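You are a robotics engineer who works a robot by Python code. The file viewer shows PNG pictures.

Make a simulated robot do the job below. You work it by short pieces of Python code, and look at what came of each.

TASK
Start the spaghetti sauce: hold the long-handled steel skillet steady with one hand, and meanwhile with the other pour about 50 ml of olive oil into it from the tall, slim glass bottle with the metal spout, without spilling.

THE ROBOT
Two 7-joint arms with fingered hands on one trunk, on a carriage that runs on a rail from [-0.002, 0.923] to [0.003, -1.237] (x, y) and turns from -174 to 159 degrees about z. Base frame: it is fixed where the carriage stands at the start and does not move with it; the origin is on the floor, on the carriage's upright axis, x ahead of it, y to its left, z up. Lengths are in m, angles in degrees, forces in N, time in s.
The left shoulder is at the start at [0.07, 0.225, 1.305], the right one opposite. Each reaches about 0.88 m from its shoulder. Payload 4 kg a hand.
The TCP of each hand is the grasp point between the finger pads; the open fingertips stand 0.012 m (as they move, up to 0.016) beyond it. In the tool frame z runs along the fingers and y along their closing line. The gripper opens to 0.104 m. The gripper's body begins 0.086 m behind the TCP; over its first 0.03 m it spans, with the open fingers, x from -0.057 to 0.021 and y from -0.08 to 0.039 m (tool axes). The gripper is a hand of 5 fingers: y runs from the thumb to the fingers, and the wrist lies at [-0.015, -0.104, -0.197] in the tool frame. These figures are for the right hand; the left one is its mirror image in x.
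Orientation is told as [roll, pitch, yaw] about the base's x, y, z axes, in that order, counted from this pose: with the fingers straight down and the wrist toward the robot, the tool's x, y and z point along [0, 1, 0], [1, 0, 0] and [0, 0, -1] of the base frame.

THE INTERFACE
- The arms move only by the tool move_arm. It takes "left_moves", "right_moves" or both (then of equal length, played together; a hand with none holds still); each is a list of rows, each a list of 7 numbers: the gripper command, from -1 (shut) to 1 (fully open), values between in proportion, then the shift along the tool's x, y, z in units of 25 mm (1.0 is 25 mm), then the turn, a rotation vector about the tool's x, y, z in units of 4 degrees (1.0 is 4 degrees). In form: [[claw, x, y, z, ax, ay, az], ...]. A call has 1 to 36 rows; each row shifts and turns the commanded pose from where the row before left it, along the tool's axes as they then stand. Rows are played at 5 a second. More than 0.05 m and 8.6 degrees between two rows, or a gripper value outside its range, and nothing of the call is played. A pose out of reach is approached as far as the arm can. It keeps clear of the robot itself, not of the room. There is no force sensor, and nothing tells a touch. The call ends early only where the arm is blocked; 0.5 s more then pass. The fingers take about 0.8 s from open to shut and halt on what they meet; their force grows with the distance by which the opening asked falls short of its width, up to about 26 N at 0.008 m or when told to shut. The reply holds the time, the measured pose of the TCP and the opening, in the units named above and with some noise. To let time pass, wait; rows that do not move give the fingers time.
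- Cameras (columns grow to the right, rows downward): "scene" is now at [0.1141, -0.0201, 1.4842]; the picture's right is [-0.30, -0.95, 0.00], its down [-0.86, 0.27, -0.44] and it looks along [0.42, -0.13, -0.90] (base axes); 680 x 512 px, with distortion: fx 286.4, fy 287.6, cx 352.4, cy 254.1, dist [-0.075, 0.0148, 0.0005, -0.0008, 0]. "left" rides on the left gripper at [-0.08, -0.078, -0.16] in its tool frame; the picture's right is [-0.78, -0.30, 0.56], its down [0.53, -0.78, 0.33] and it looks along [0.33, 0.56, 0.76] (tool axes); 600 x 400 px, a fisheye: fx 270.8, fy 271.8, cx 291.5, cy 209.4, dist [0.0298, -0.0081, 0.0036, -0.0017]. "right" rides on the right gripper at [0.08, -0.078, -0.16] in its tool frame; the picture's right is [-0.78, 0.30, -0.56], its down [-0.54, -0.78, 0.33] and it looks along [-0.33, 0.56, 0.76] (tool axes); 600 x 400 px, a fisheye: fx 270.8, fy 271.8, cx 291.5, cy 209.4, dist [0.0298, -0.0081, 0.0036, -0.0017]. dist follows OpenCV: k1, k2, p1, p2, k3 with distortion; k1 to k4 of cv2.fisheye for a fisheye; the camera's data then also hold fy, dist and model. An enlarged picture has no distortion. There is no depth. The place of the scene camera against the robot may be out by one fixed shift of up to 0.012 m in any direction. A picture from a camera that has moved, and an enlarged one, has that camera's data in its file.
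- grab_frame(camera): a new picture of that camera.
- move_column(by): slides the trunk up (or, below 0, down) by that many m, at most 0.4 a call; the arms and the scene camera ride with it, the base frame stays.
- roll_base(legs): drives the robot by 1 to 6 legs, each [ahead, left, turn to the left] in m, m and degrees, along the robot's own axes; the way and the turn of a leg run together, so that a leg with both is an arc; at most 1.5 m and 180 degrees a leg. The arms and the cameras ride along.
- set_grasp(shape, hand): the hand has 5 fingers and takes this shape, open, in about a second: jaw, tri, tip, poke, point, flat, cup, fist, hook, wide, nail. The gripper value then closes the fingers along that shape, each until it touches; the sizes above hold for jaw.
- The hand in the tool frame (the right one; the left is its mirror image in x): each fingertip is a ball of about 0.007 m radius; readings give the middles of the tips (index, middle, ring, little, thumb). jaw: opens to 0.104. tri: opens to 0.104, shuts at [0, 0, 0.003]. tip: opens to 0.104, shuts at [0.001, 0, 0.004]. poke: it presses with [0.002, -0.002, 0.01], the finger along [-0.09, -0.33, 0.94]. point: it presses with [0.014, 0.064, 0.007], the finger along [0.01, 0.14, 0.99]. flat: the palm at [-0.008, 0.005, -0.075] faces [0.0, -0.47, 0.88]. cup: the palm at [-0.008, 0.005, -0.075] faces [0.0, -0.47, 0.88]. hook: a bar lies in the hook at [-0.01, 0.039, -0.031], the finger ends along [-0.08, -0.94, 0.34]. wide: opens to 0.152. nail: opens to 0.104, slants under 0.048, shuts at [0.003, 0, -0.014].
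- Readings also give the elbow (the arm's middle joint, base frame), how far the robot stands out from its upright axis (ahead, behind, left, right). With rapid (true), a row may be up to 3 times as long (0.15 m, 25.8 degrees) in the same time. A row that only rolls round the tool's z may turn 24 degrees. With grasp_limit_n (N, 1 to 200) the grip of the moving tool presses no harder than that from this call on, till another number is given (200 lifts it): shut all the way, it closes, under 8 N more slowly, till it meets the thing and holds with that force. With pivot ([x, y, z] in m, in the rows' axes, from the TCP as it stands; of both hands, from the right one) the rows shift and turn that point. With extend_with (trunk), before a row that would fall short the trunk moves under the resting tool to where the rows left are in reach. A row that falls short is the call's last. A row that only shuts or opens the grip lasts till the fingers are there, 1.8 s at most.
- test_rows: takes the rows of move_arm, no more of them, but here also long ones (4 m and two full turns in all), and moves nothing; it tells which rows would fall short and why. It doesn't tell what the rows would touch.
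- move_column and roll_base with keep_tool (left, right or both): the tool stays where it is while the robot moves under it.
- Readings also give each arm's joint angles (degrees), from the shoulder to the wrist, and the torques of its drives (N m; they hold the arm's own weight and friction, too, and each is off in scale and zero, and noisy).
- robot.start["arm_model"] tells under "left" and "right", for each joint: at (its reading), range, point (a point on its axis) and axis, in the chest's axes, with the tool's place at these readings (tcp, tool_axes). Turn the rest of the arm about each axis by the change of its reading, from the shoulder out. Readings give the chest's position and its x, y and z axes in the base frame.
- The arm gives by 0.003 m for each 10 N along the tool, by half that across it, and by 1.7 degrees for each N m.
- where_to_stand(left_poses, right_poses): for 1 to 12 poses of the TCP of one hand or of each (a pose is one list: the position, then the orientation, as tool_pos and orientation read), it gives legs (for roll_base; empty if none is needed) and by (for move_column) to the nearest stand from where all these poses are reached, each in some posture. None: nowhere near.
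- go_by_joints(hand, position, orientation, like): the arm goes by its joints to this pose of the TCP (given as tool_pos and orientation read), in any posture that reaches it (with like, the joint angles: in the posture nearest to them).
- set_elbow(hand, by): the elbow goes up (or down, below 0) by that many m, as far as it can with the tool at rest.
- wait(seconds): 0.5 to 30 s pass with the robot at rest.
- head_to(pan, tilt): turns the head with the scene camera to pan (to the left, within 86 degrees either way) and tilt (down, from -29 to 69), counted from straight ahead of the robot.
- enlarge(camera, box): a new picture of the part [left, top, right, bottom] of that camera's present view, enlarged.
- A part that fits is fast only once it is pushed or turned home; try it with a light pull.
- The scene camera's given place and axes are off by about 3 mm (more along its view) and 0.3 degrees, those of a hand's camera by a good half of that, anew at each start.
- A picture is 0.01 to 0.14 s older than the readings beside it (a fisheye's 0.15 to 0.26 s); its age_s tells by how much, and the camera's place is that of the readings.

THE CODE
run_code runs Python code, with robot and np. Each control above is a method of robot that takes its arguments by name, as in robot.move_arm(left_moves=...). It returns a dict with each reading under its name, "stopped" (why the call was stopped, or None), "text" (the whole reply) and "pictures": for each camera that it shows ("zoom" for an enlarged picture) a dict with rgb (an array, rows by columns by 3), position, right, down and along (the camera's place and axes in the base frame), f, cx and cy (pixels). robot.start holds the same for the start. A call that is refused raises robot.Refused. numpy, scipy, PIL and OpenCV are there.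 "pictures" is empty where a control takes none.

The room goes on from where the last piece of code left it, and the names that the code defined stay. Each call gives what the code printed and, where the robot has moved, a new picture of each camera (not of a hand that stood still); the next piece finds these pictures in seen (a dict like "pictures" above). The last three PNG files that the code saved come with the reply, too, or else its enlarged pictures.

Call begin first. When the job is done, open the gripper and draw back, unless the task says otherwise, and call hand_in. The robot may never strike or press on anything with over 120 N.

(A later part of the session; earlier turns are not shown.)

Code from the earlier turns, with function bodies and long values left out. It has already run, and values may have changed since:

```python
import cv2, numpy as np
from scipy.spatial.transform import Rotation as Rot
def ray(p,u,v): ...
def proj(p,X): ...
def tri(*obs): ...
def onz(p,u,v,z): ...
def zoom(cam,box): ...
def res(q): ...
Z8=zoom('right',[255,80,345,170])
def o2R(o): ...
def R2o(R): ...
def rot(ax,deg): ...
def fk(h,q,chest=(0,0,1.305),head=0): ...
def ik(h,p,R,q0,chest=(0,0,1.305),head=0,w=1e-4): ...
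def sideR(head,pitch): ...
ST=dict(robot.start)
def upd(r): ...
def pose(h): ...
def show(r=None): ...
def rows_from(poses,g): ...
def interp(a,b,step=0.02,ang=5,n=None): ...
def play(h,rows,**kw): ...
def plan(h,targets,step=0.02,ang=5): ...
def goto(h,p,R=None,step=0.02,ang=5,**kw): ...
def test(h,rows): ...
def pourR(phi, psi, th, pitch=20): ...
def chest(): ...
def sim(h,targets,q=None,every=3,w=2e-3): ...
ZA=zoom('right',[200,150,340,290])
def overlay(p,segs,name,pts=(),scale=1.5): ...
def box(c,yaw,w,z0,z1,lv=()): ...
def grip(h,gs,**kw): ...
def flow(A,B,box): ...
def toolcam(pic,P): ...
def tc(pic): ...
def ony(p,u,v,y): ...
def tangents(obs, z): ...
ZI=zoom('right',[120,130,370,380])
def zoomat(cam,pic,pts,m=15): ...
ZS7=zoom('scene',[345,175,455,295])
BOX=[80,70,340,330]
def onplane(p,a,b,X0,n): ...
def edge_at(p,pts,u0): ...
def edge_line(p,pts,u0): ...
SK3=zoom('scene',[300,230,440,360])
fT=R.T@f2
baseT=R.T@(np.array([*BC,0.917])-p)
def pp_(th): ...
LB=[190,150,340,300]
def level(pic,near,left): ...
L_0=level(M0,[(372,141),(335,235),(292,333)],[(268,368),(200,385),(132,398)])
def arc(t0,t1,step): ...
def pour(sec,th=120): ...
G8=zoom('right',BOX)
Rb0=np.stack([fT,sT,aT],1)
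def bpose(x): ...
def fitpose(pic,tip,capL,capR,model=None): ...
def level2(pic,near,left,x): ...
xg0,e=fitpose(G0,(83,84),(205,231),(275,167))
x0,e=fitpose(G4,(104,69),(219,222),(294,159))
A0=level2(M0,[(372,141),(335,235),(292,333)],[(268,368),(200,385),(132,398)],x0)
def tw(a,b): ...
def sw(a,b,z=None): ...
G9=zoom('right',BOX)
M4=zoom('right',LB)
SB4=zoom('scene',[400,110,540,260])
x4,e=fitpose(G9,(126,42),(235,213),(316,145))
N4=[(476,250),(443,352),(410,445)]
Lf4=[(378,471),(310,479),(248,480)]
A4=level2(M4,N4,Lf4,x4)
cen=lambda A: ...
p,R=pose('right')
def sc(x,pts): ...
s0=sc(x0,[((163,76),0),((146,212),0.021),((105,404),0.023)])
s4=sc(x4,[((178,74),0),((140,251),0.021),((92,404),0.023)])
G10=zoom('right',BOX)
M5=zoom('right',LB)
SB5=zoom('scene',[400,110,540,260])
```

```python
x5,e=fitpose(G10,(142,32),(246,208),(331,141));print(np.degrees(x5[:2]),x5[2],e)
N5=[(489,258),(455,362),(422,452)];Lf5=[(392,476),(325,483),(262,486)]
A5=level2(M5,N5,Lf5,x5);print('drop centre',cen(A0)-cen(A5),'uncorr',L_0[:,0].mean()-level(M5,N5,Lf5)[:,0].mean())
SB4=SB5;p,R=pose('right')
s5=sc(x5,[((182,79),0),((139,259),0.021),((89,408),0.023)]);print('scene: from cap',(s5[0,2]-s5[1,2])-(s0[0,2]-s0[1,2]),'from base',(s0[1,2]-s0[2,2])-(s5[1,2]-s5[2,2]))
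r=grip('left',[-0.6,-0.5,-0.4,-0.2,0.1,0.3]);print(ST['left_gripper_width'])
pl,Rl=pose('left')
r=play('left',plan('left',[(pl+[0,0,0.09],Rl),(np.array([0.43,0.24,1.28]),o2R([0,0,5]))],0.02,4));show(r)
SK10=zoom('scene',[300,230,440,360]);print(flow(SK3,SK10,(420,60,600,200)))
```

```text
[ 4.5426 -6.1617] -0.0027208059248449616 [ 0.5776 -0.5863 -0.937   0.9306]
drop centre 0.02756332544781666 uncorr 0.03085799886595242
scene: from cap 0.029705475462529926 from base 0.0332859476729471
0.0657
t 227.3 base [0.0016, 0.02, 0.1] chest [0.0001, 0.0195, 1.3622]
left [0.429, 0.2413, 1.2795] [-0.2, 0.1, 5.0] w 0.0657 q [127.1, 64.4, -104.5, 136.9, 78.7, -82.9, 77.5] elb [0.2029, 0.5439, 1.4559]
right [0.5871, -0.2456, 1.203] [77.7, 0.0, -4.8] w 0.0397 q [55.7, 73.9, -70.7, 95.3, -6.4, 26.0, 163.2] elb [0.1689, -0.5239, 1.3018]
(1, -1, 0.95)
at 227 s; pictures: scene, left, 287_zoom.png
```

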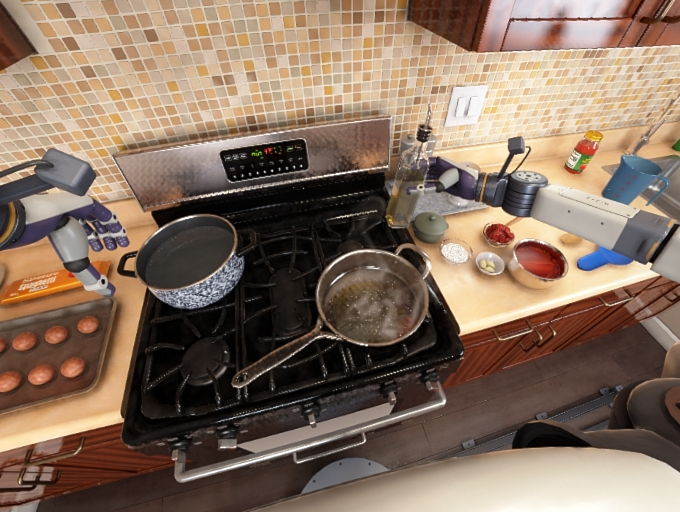

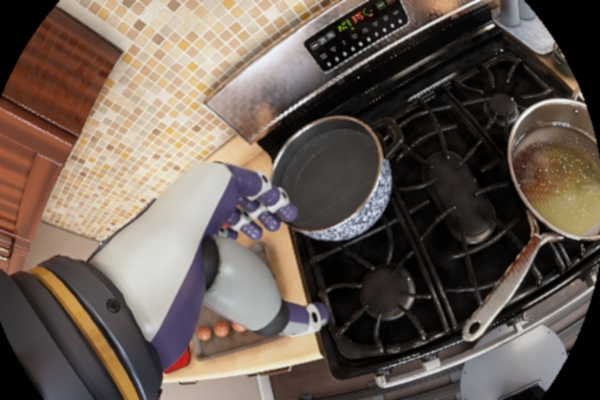

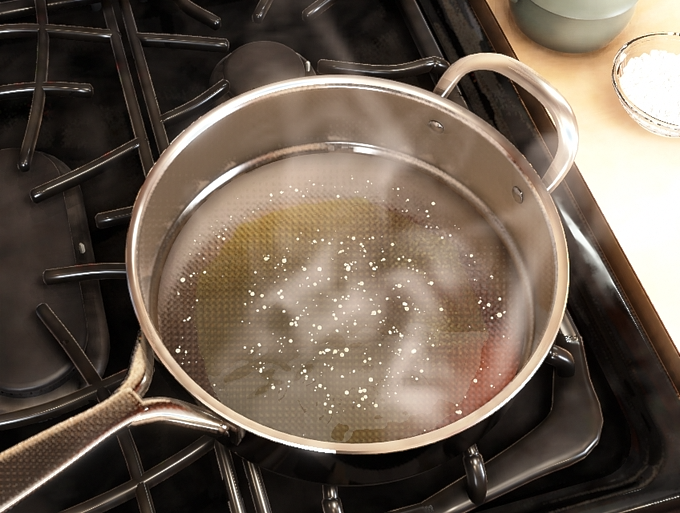

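```python
G11=zoom('right',[170,150,410,390]);SB6=zoom('scene',[375,100,455,240])
p,R=pose('right')
def nrm(pic,a,b):
    n_=np.cross(ray(pic,*a)[1],ray(pic,*b)[1]);return n_/np.linalg.norm(n_)
Ns=np.array([nrm(M5,(430,157),(578,360)),nrm(M5,(105,372),(302,533)),nrm(SB5,(92,215),(50,365)),nrm(SB5,(191,215),(126,400))])
ax=np.linalg.svd(Ns)[2][-1];ax*=np.sign(ax[2]);print(ax,np.degrees(Ns@ax))
o,Rb=bpose(x5-xg0);print('from fit',R@Rb[:,2],'raw',R@bpose(x5)[1][:,2])
```

```text
[ 0.0284 -0.1419  0.9895] [ 0.3804 -0.3886  0.2423 -0.4039]
from fit [ 0.0455 -0.1319  0.9902] raw [ 0.0689 -0.1063  0.9919]
at 227 s; pictures: 289_zoom.png, 290_zoom.png
```

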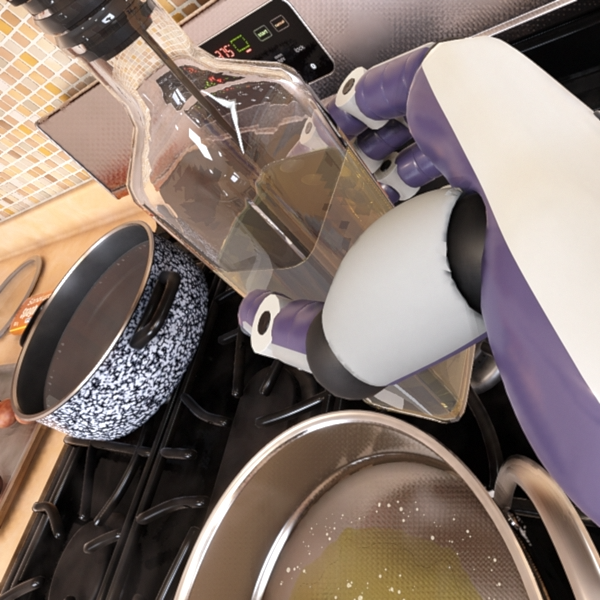

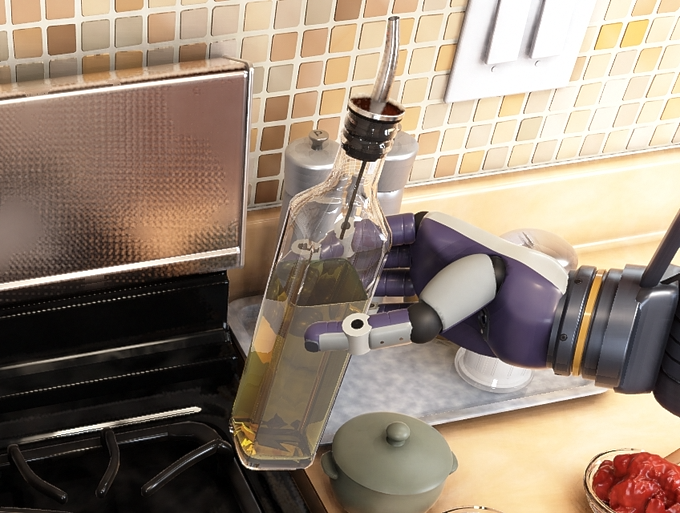

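```python
axm=np.array([0.036,-0.137,0.99]);axm/=np.linalg.norm(axm)
a1=R.T@axm;f1=fT-(fT@a1)*a1;f1/=np.linalg.norm(f1);s1=np.cross(a1,f1);Rb1=np.stack([f1,s1,a1],1)
piv=np.array([0,0,0.003]);b_loc=Rb0.T@(baseT-piv)+[0,0,-0.0025];base1=piv+Rb1@b_loc
def place(xy,zbase,head):
    Rw=rot([0,0,1],head)@Rb1.T
    return np.array([*xy,zbase])-Rw@base1,Rw
PXY=(0.797,-0.432);PH=40
print(place(PXY,0.917,PH)[0],R2o(place(PXY,0.917,PH)[1]))
r=upd(robot.roll_base(legs=[[0,-0.16,0]]));show(r)
W=[place((0.70,-0.42),1.06,55),place(PXY,1.035,PH),place(PXY,0.917,PH)]
sim('right',W);test('right',plan('right',W,0.02,4))
```

```text
[ 0.8005 -0.4272  1.0255] [ 70.0197  -2.713  -49.7159]
t 229.4 base [0.0001, -0.1413, 0.2] chest [-0.0012, -0.1399, 1.3635]
left [0.4312, 0.0808, 1.2795] [-0.1, 0.1, 5.0] w 0.0657 q [127.1, 64.4, -104.6, 137.0, 78.7, -83.0, 77.7] elb [0.2039, 0.3837, 1.4579]
right [0.588, -0.4072, 1.2033] [78.1, -0.2, -4.9] w 0.0397 q [55.2, 73.7, -70.3, 95.1, -5.7, 26.2, 162.6] elb [0.1669, -0.6877, 1.3053]
0 [ 0.59 -0.41  1.2 ] [ 55.  73. -70.  94.  -6.  27. 162.] 0.0 elb [ 0.17 -0.68  1.3 ] wr [ 0.47 -0.59  1.23]
3 [ 0.66 -0.41  1.18] [ 61.  68. -77.  95.  -8.   2. 165.] 0.001 elb [ 0.2  -0.67  1.3 ] wr [ 0.48 -0.55  1.22]
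6 [ 0.73 -0.42  1.16] [ 65.  59. -81.  89.  -6. -18. 163.] 0.0 elb [ 0.25 -0.64  1.28] wr [ 0.52 -0.5   1.21]
9 [ 0.8  -0.43  1.14] [ 66.  46. -80.  73.  -6. -26. 164.] 0.0 elb [ 0.3  -0.59  1.26] wr [ 0.59 -0.47  1.19]
12 [ 0.8  -0.43  1.06] [ 50.  38. -64.  62. -25. -19. 169.] 0.002 elb [ 0.29 -0.56  1.19] wr [ 0.59 -0.47  1.1 ]
13 [ 0.8  -0.43  1.03] [ 45.  33. -55.  56. -34. -15. 169.] 0.003 elb [ 0.29 -0.54  1.17] wr [ 0.59 -0.47  1.07]
every row is in reach
right fingertips at the last pose, as now bent (base frame): [[0.824, -0.447, 1.03], [0.819, -0.452, 1.013], [0.813, -0.457, 0.999], [0.799, -0.467, 0.989], [0.784, -0.407, 1.022]]
at 229 s; pictures: scene, right, left
```

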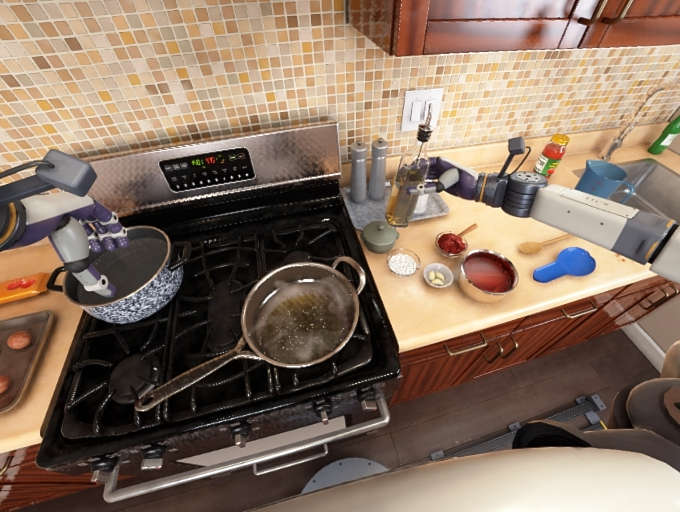

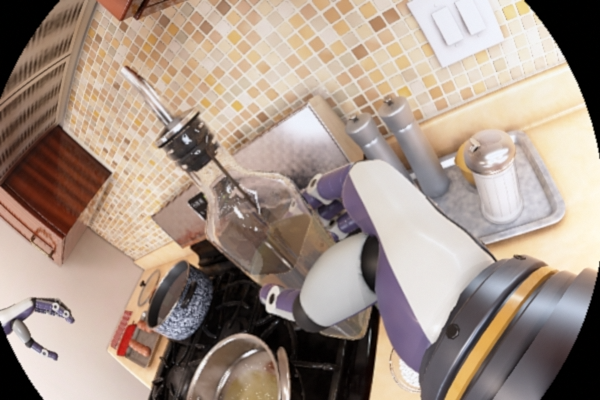

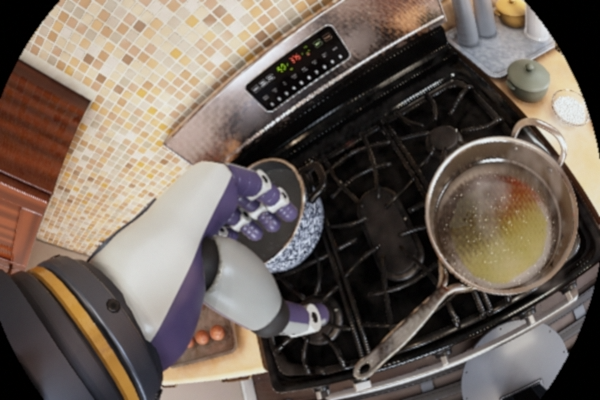

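```python
r=play('right',plan('right',W[:2],0.015,3));show(r)
r=goto('right',*place(PXY,0.965,PH),0.01,2);show(r)
G12=zoom('right',BOX);print(flow(G10,G12,(235,165,320,255)))
RP=robot.grab_frame(camera='right')['pictures']['right']
SP=robot.grab_frame(camera='scene')['pictures']['scene']
SPz=zoomat('scene',SP,[[0.8,-0.43,1.23],[0.8,-0.56,0.92],[0.68,-0.39,0.95]],12)
ZP=zoom('right',[260,60,480,280])
```

```text
t 233.7 base [0.0001, -0.1413, 0.2] chest [0.0003, -0.1417, 1.3633]
left [0.4305, 0.0804, 1.2796] [-0.1, 0.0, 5.0] w 0.0657 q [127.2, 64.3, -104.6, 137.0, 78.7, -83.0, 77.7] elb [0.2039, 0.3837, 1.4579]
right [0.7994, -0.4267, 1.1396] [69.9, -2.3, -49.7] w 0.0397 q [56.6, 44.0, -64.4, 73.6, -0.7, -25.5, 148.1] elb [0.2903, -0.5856, 1.2283]
t 235.5 base [0.0001, -0.1413, 0.2] chest [-0.0006, -0.1413, 1.3629]
left [0.4309, 0.0806, 1.2794] [-0.1, 0.1, 5.0] w 0.0657 q [127.1, 64.4, -104.6, 137.0, 78.6, -82.9, 77.7] elb [0.2057, 0.3836, 1.4598]
right [0.8008, -0.4304, 1.0776] [69.9, -2.9, -49.6] w 0.0397 q [46.7, 37.6, -53.5, 65.5, -11.9, -18.9, 148.0] elb [0.2814, -0.5588, 1.1808]
(6, -2, 0.76)
at 236 s; pictures: scene, right, 296_zoom.png, 299_zoom.png, 300_zoom.png
```

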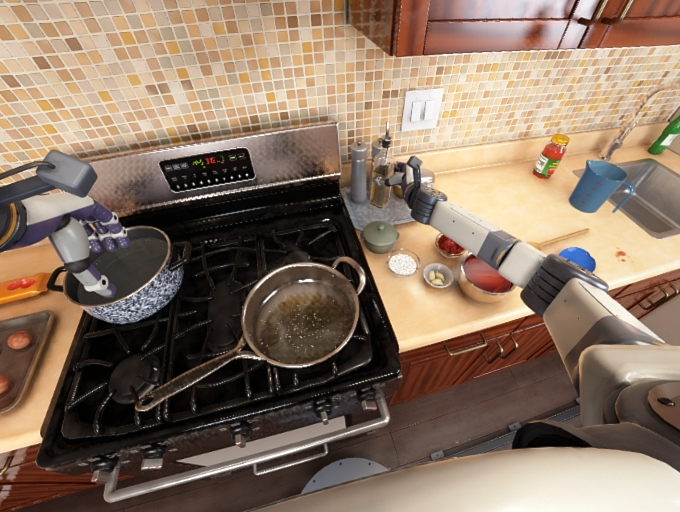

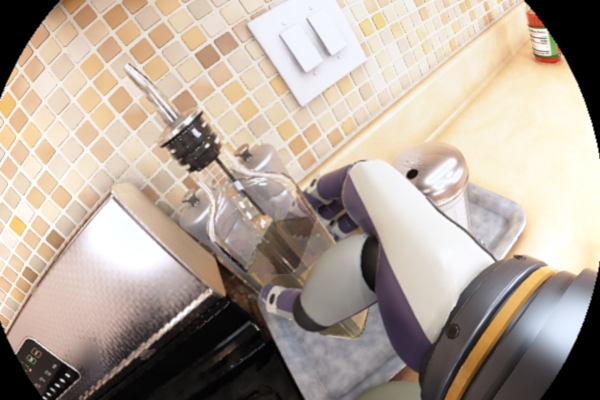

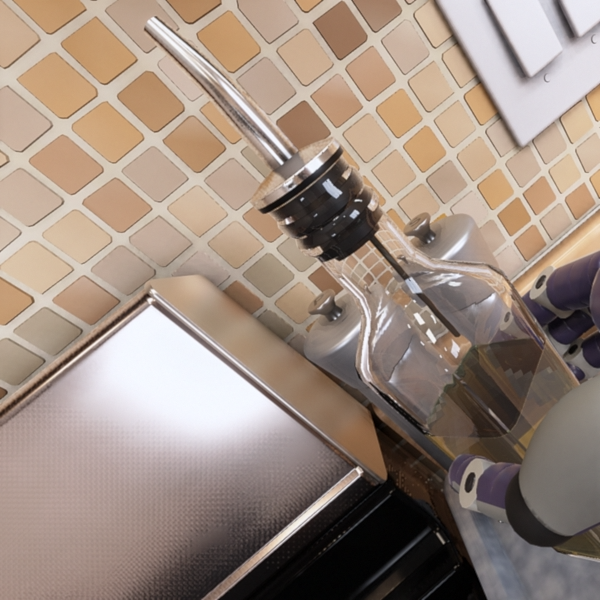

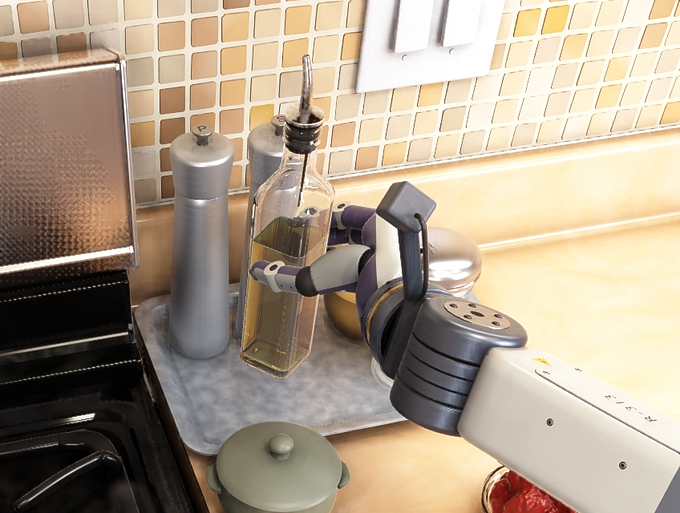

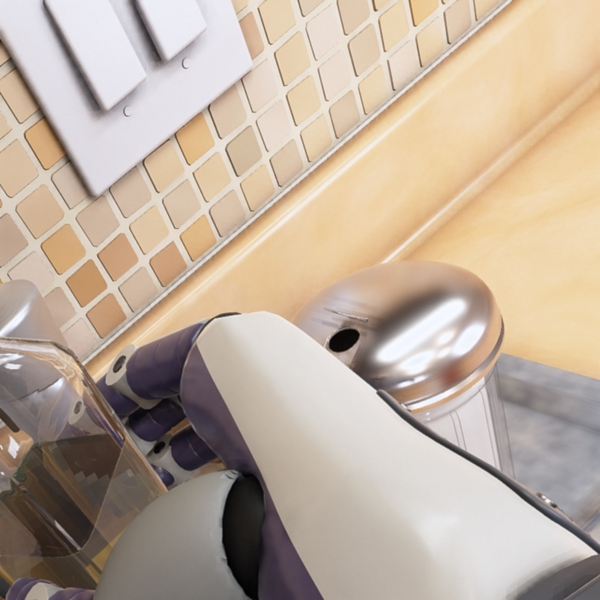

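```python
Ns=np.array([nrm(G12,(512,285),(578,378)),nrm(G12,(362,382),(448,468)),nrm(SPz,(255,205),(240,350)),nrm(SPz,(334,195),(310,350))])
ax=np.linalg.svd(Ns)[2][-1];ax*=np.sign(ax[2]);print(ax,np.degrees(Ns@ax),'vertical residuals',np.degrees(Ns[:,2]))
h,e=tri((ZP,344,340),(ZI,284,175),(ZA,341,122),(Z8,453,481));print('hole',h,e)
s=tangents([(ZP,503,330),(Z8,389,490),(Z8,531,545),(ZA,283,150),(ZA,433,100),(ZI,243,200),(ZI,335,150)],[0.808,-0.556,0.035]);print(s.x,s.fun)
pp,Rp=place(PXY,0.917,PH)
for z in(1.0,1.04): print(Rp.T@(np.array([s.x[0],s.x[1],z])-pp))
```

```text
[ 0.0553 -0.0454  0.9974] [-1.5904  0.6284  0.7023  0.3379] vertical residuals [0.4943 3.9148 1.9916 1.3311]
hole [ 0.8001 -0.5528  1.0578] [0.0009 0.0019 0.0025 0.0013]
[ 0.8021 -0.5701  0.0336] [ 0.0031 -0.0034 -0.0052  0.0007  0.0034  0.0028 -0.0013]
[-0.06    0.1088 -0.0752]
[-0.0224  0.1106 -0.0888]
at 236 s; pictures: none, as the robot has not moved
```

```python
axc=np.array([0.022,-0.025,1.0]);axc/=np.linalg.norm(axc)
Rc=Rot.from_rotvec(np.cross(axc,[0,0,1.])).as_matrix()
pp,Rp=place(PXY,0.917,PH);Rp=Rc@Rp;print(pp)
r=goto('right',pp+[0,0,0.012],Rp,0.007,1.5);show(r)
T0=np.array(ST['right_joint torques']);print(T0)
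for i in range(8):
    r=play('right',[[-1]+list(Rp.T@np.array([0,0,-0.0025])/0.025)+[0,0,0]])
    T=np.array(ST['right_joint torques']);print(ST['right_tool_pos'],ST['right_orientation'],T)
    if (T0[0]+T0[1]+T0[3])-(T[0]+T[1]+T[3])>4.0: print('contact');break
G13=zoom('right',BOX);print(flow(G12,G13,(255,165,340,255)))
SPz=zoomat('scene',SP,[[0.8,-0.43,1.23],[0.8,-0.56,0.92],[0.68,-0.39,0.95]],12)
```

```text
[ 0.8005 -0.4272  1.0255]
t 237.2 base [0.0001, -0.1413, 0.2] chest [-0.0006, -0.1411, 1.3625]
left [0.431, 0.0807, 1.2794] [-0.1, 0.1, 5.0] w 0.0657 q [127.1, 64.4, -104.6, 137.0, 78.6, -83.0, 77.7] elb [0.2023, 0.3829, 1.4567]
right [0.8009, -0.4235, 1.0376] [70.4, -4.5, -49.8] w 0.0397 q [39.6, 29.6, -40.2, 59.0, -23.3, -13.3, 145.0] elb [0.2729, -0.5208, 1.1393]
[19.72  4.77  6.49  7.49 -0.35  0.64  0.16]
[0.8029, -0.424, 1.0333] [70.4, -4.5, -49.9] [20.26  3.93  6.49  6.92 -0.38  0.72  0.1 ]
[0.8011, -0.4237, 1.0308] [70.4, -4.4, -49.8] [19.86  3.91  6.61  7.22 -0.39  0.85  0.11]
[0.8003, -0.4245, 1.029] [70.4, -4.4, -49.8] [20.59  4.25  6.62  7.12 -0.37  0.85  0.08]
[0.8009, -0.4247, 1.0278] [70.4, -4.4, -49.8] [20.09  3.72  6.02  7.11 -0.34  0.84  0.08]
[0.8015, -0.4257, 1.026] [70.5, -4.5, -49.8] [17.74  3.58  5.07  6.24 -0.31  0.65  0.  ]
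contact
(0, -4, 0.89)
at 240 s; pictures: scene, right, 308_zoom.png, 309_zoom.png
```

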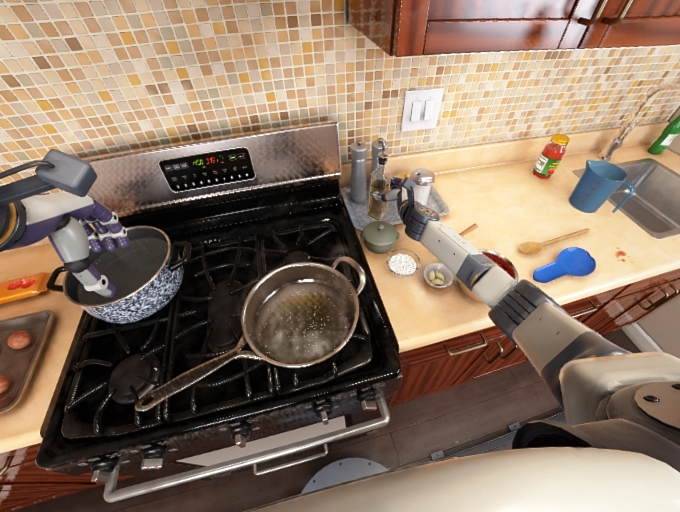

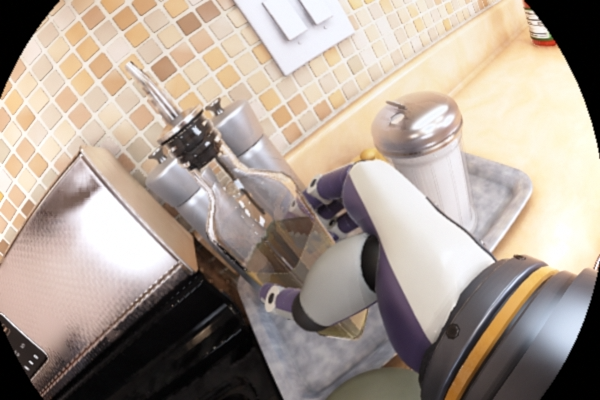

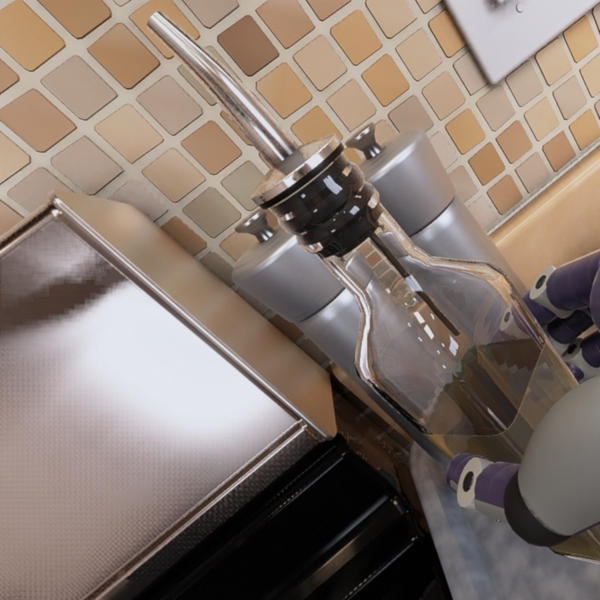

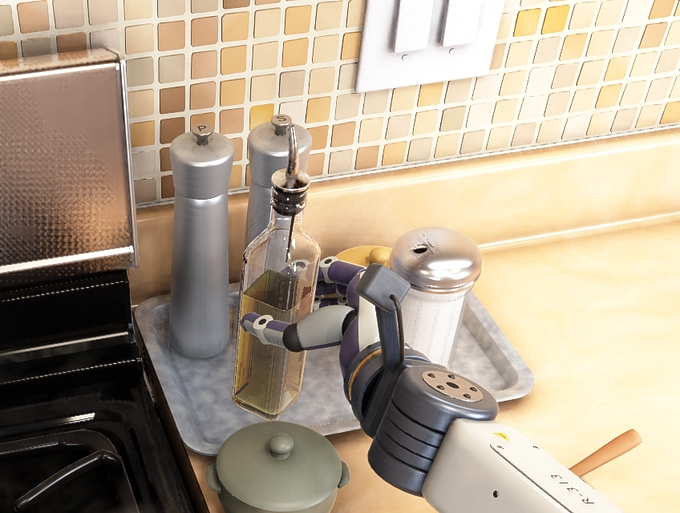

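```python
r=play('right',[[-1]+list(Rp.T@np.array([0,0,-0.0015])/0.025)+[0,0,0]]);print(ST['right_tool_pos'],ST['right_joint torques'])
r=grip('right',[-0.4,-0.3,-0.25,-0.2,-0.15,-0.1,-0.05,0,0.05,0.1,0.2,0.3,0.4,0.4]);show(r);print(ST['right_fingertips'],ST['right_joint torques'])
r=upd(robot.wait(seconds=1))
G14=zoom('right',BOX)
SPz=zoomat('scene',SP,[[0.8,-0.43,1.23],[0.8,-0.56,0.92],[0.68,-0.39,0.95]],12)
```

```text
[0.8006, -0.4238, 1.0253] [15.59, 3.57, 4.04, 5.19, -0.17, 0.33, -0.06]
t 245.3 base [0.0001, -0.1413, 0.2] chest [0.0002, -0.14, 1.3632]
left [0.43, 0.0809, 1.2797] [-0.1, 0.0, 5.0] w 0.0657 q [127.1, 64.4, -104.6, 137.0, 78.6, -83.0, 77.7] elb [0.2031, 0.3835, 1.4568]
right [0.8007, -0.4242, 1.0221] [70.4, -4.5, -49.8] w 0.0727 q [38.4, 26.8, -36.2, 55.3, -27.2, -10.2, 144.7] elb [0.2747, -0.5057, 1.1302]
[[0.0062, 0.0423, 0.0042], [-0.011, 0.0446, 0.0039], [-0.0288, 0.0441, -0.0003], [-0.042, 0.0454, -0.0125], [-0.0002, -0.0438, 0.0025]] [17.09, 3.39, 4.56, 5.35, -0.3, 0.42, -0.04]
at 246 s; pictures: scene, right, 314_zoom.png, 315_zoom.png
```

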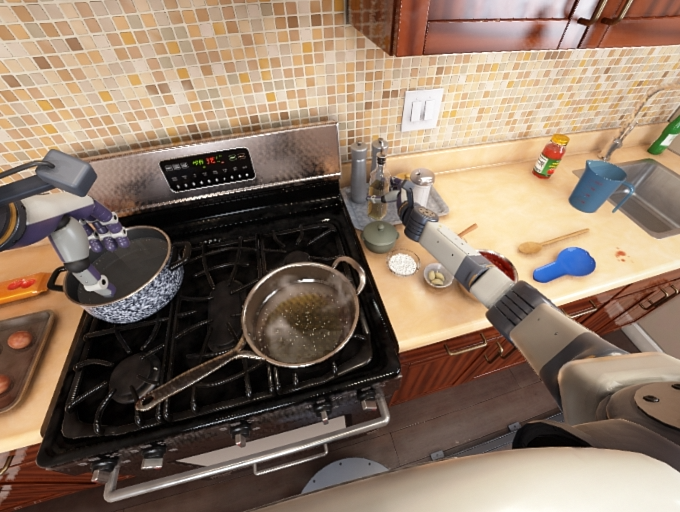

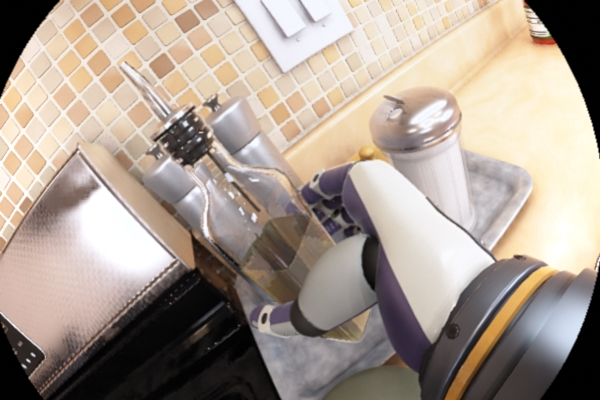

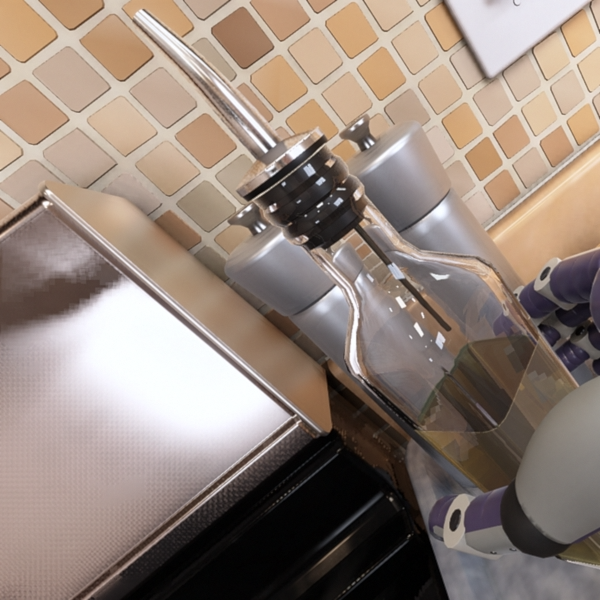

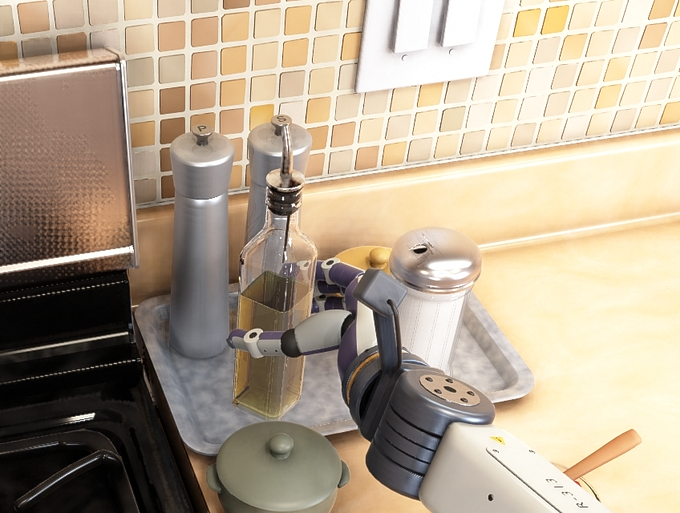

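```python
p,R=pose('right');f3=np.array([np.cos(np.radians(PH)),np.sin(np.radians(PH)),0])
W=[(p+[0,0,0.05]-0.006*f3,R),(p+[0,0,0.105]-0.015*f3,R),(p+[0,0,0.12]-0.08*f3,R)]
r=play('right',plan('right',W,0.009,2));show(r)
RE1=robot.grab_frame(camera='right')['pictures']['right']
E1z=zoomat('right',RE1,[[0.797,-0.43,0.98],[0.797,-0.43,1.185]],20)
r=play('right',plan('right',[(np.array([0.66,-0.48,1.17]),sideR(15,25))],0.015,4));show(r)
r=grip('right',[0.7,1,1]);r=grip('left',[0.7,1,1])
RE2=robot.grab_frame(camera='right')['pictures']['right']
E2z=zoomat('right',RE2,[[0.797,-0.43,0.95],[0.797,-0.43,1.185]],15)
SPz=zoomat('scene',SP,[[0.8,-0.43,1.2],[0.8,-0.56,0.92],[0.68,-0.39,0.95]],12)
```

```text
t 250.9 base [0.0001, -0.1413, 0.2] chest [-0.0, -0.1412, 1.3638]
left [0.4308, 0.0811, 1.28] [-0.1, 0.0, 5.0] w 0.0657 q [127.1, 64.4, -104.6, 137.0, 78.6, -82.9, 77.7] elb [0.2031, 0.3835, 1.4568]
right [0.7393, -0.4766, 1.1428] [70.4, -4.6, -49.9] w 0.0727 q [41.6, 53.1, -49.2, 86.1, -2.0, -24.8, 142.8] elb [0.225, -0.6253, 1.2101]
t 252.8 base [0.0001, -0.1413, 0.2] chest [0.0002, -0.141, 1.3638]
left [0.4309, 0.0814, 1.2799] [-0.1, 0.0, 5.0] w 0.0657 q [127.1, 64.4, -104.6, 137.0, 78.6, -83.0, 77.7] elb [0.2031, 0.3835, 1.4568]
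right [0.6614, -0.4788, 1.171] [64.9, 0.1, -74.8] w 0.0727 q [38.1, 54.3, -45.8, 110.8, -2.5, -72.4, 148.8] elb [0.2131, -0.6338, 1.208]
at 260 s; pictures: scene, right, left, 319_zoom.png, 324_zoom.png, 325_zoom.png
```

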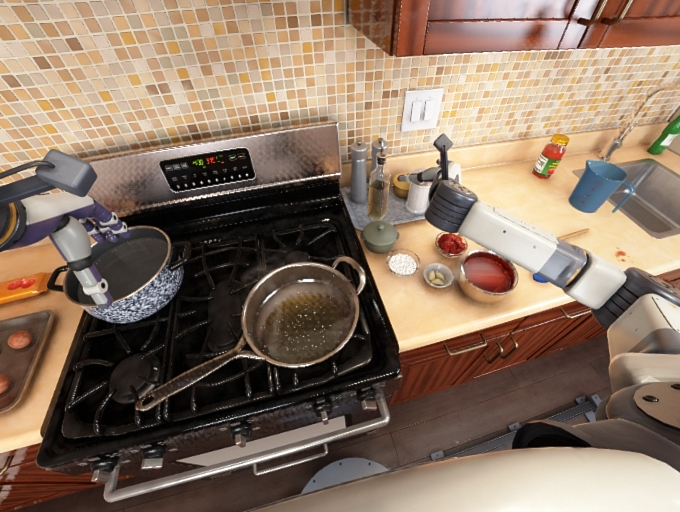

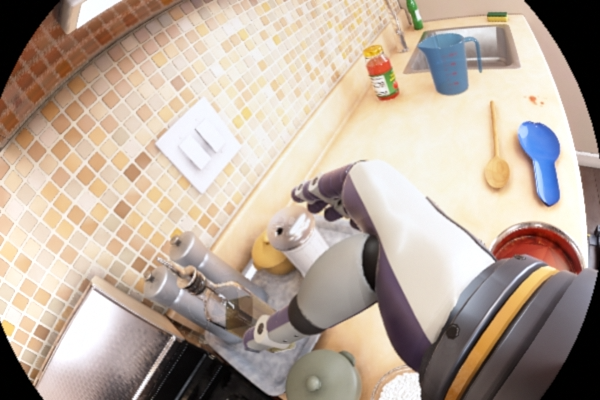

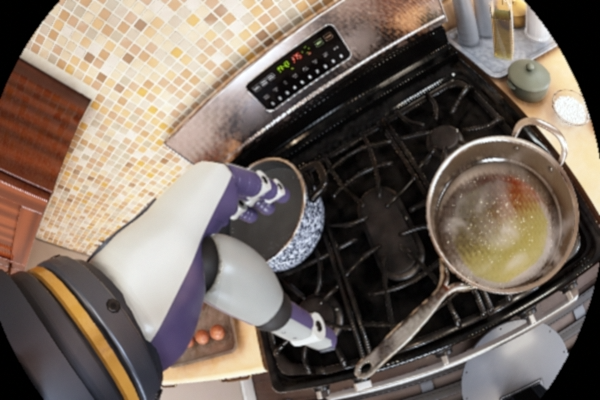

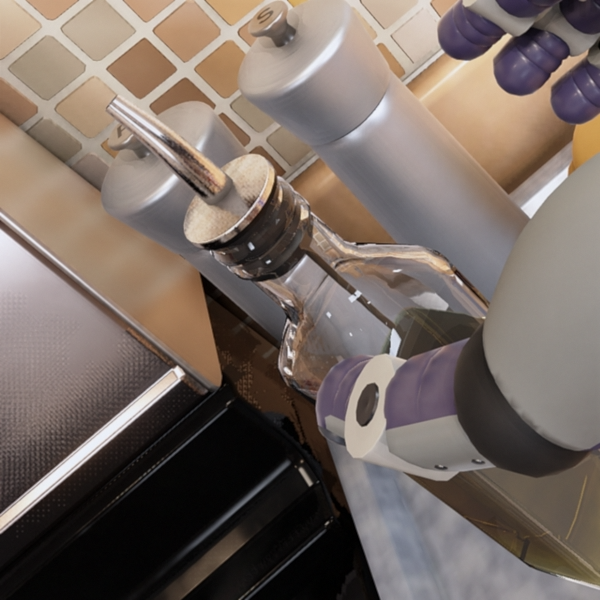

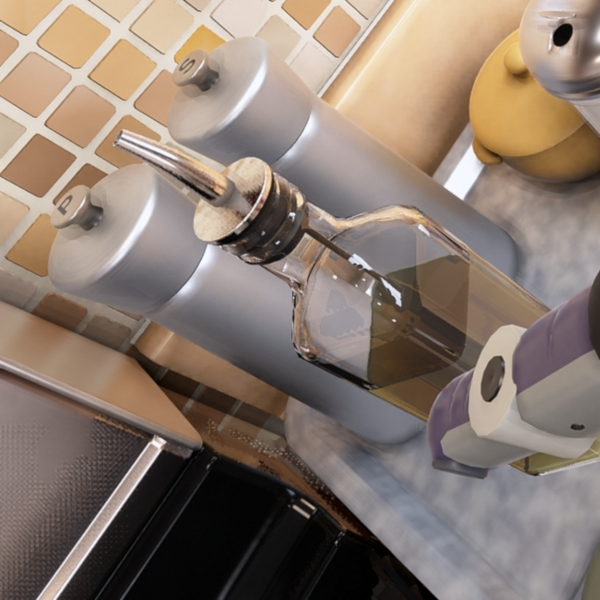

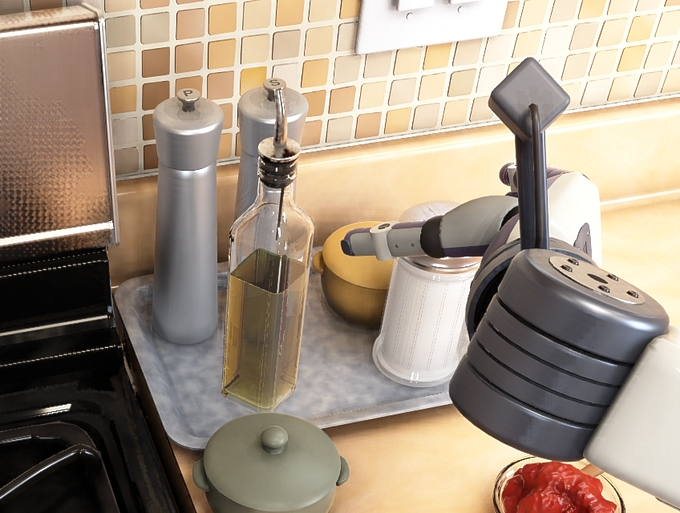

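```python
def hgt(pic,b,t):
    Bp=onz(pic,*b,0.915);o,d=ray(pic,*t);k=((Bp-o)[:2]@d[:2])/(d[:2]@d[:2]);return (o+k*d)[2]-0.915,Bp
print('before',hgt(ZS7,(229,358),(236,207)),'after',hgt(SPz,(268,411),(274,294)))
c,e=tri((E1z,229,201),(E2z,233,200),(G14,283,162));print('cap',c,e,'from first place',np.linalg.norm(c[:2]-[0.790,-0.448]))
a=onz(E2z,470,262,1.041);b=onz(E2z,463,358,1.041);print('face heading',np.degrees(np.arctan2(*(b-a)[[1,0]]))-90)
r=play('right',plan('right',[(np.array([0.53,-0.62,1.24]),sideR(10,35))],0.02,4));show(r)
r=upd(robot.wait(seconds=1))
FZ=zoom('scene',[220,120,540,390])
```

```text
before (np.float64(0.14765740030613594), array([ 0.7709, -0.4177,  0.915 ])) after (np.float64(0.11817440999527995), array([ 0.7699, -0.4252,  0.915 ]))
cap [ 0.7969 -0.4282  1.1432] [0.0006 0.0008 0.0014] from first place 0.020975379669569007
face heading 37.230509313461
t 263.3 base [0.0, -0.1413, 0.2] chest [0.0003, -0.1409, 1.3637]
left [0.4309, 0.0814, 1.2798] [-0.1, 0.0, 5.0] w 0.1019 q [127.1, 64.4, -104.6, 137.0, 78.6, -83.0, 77.7] elb [0.2031, 0.3835, 1.4568]
right [0.5288, -0.6193, 1.2412] [55.2, -0.3, -80.3] w 0.0984 q [28.1, 97.3, -36.4, 127.9, 25.2, -65.0, 156.2] elb [0.0699, -0.7044, 1.4008]
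at 264 s; pictures: scene, right, 329_zoom.png
```

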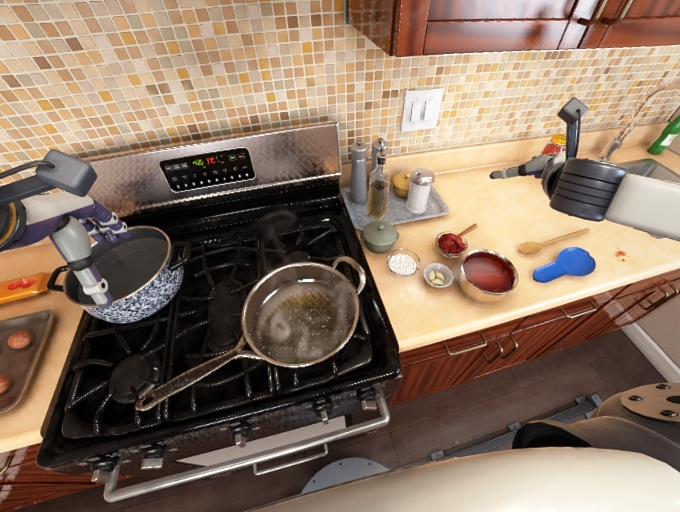

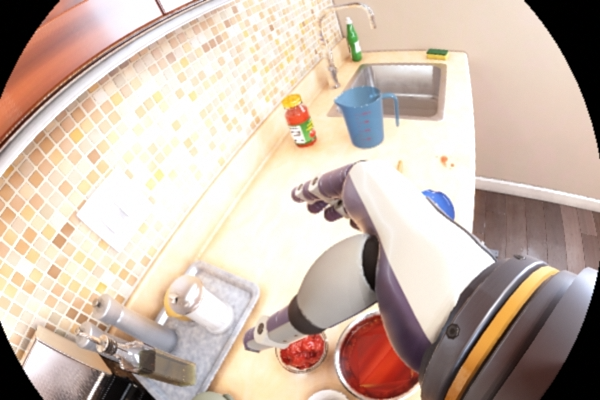

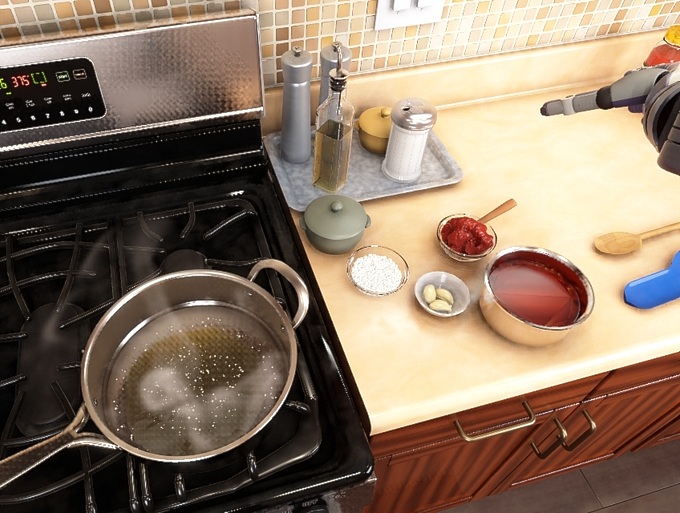

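Request:
hand_in()

```text
Handed in.
```

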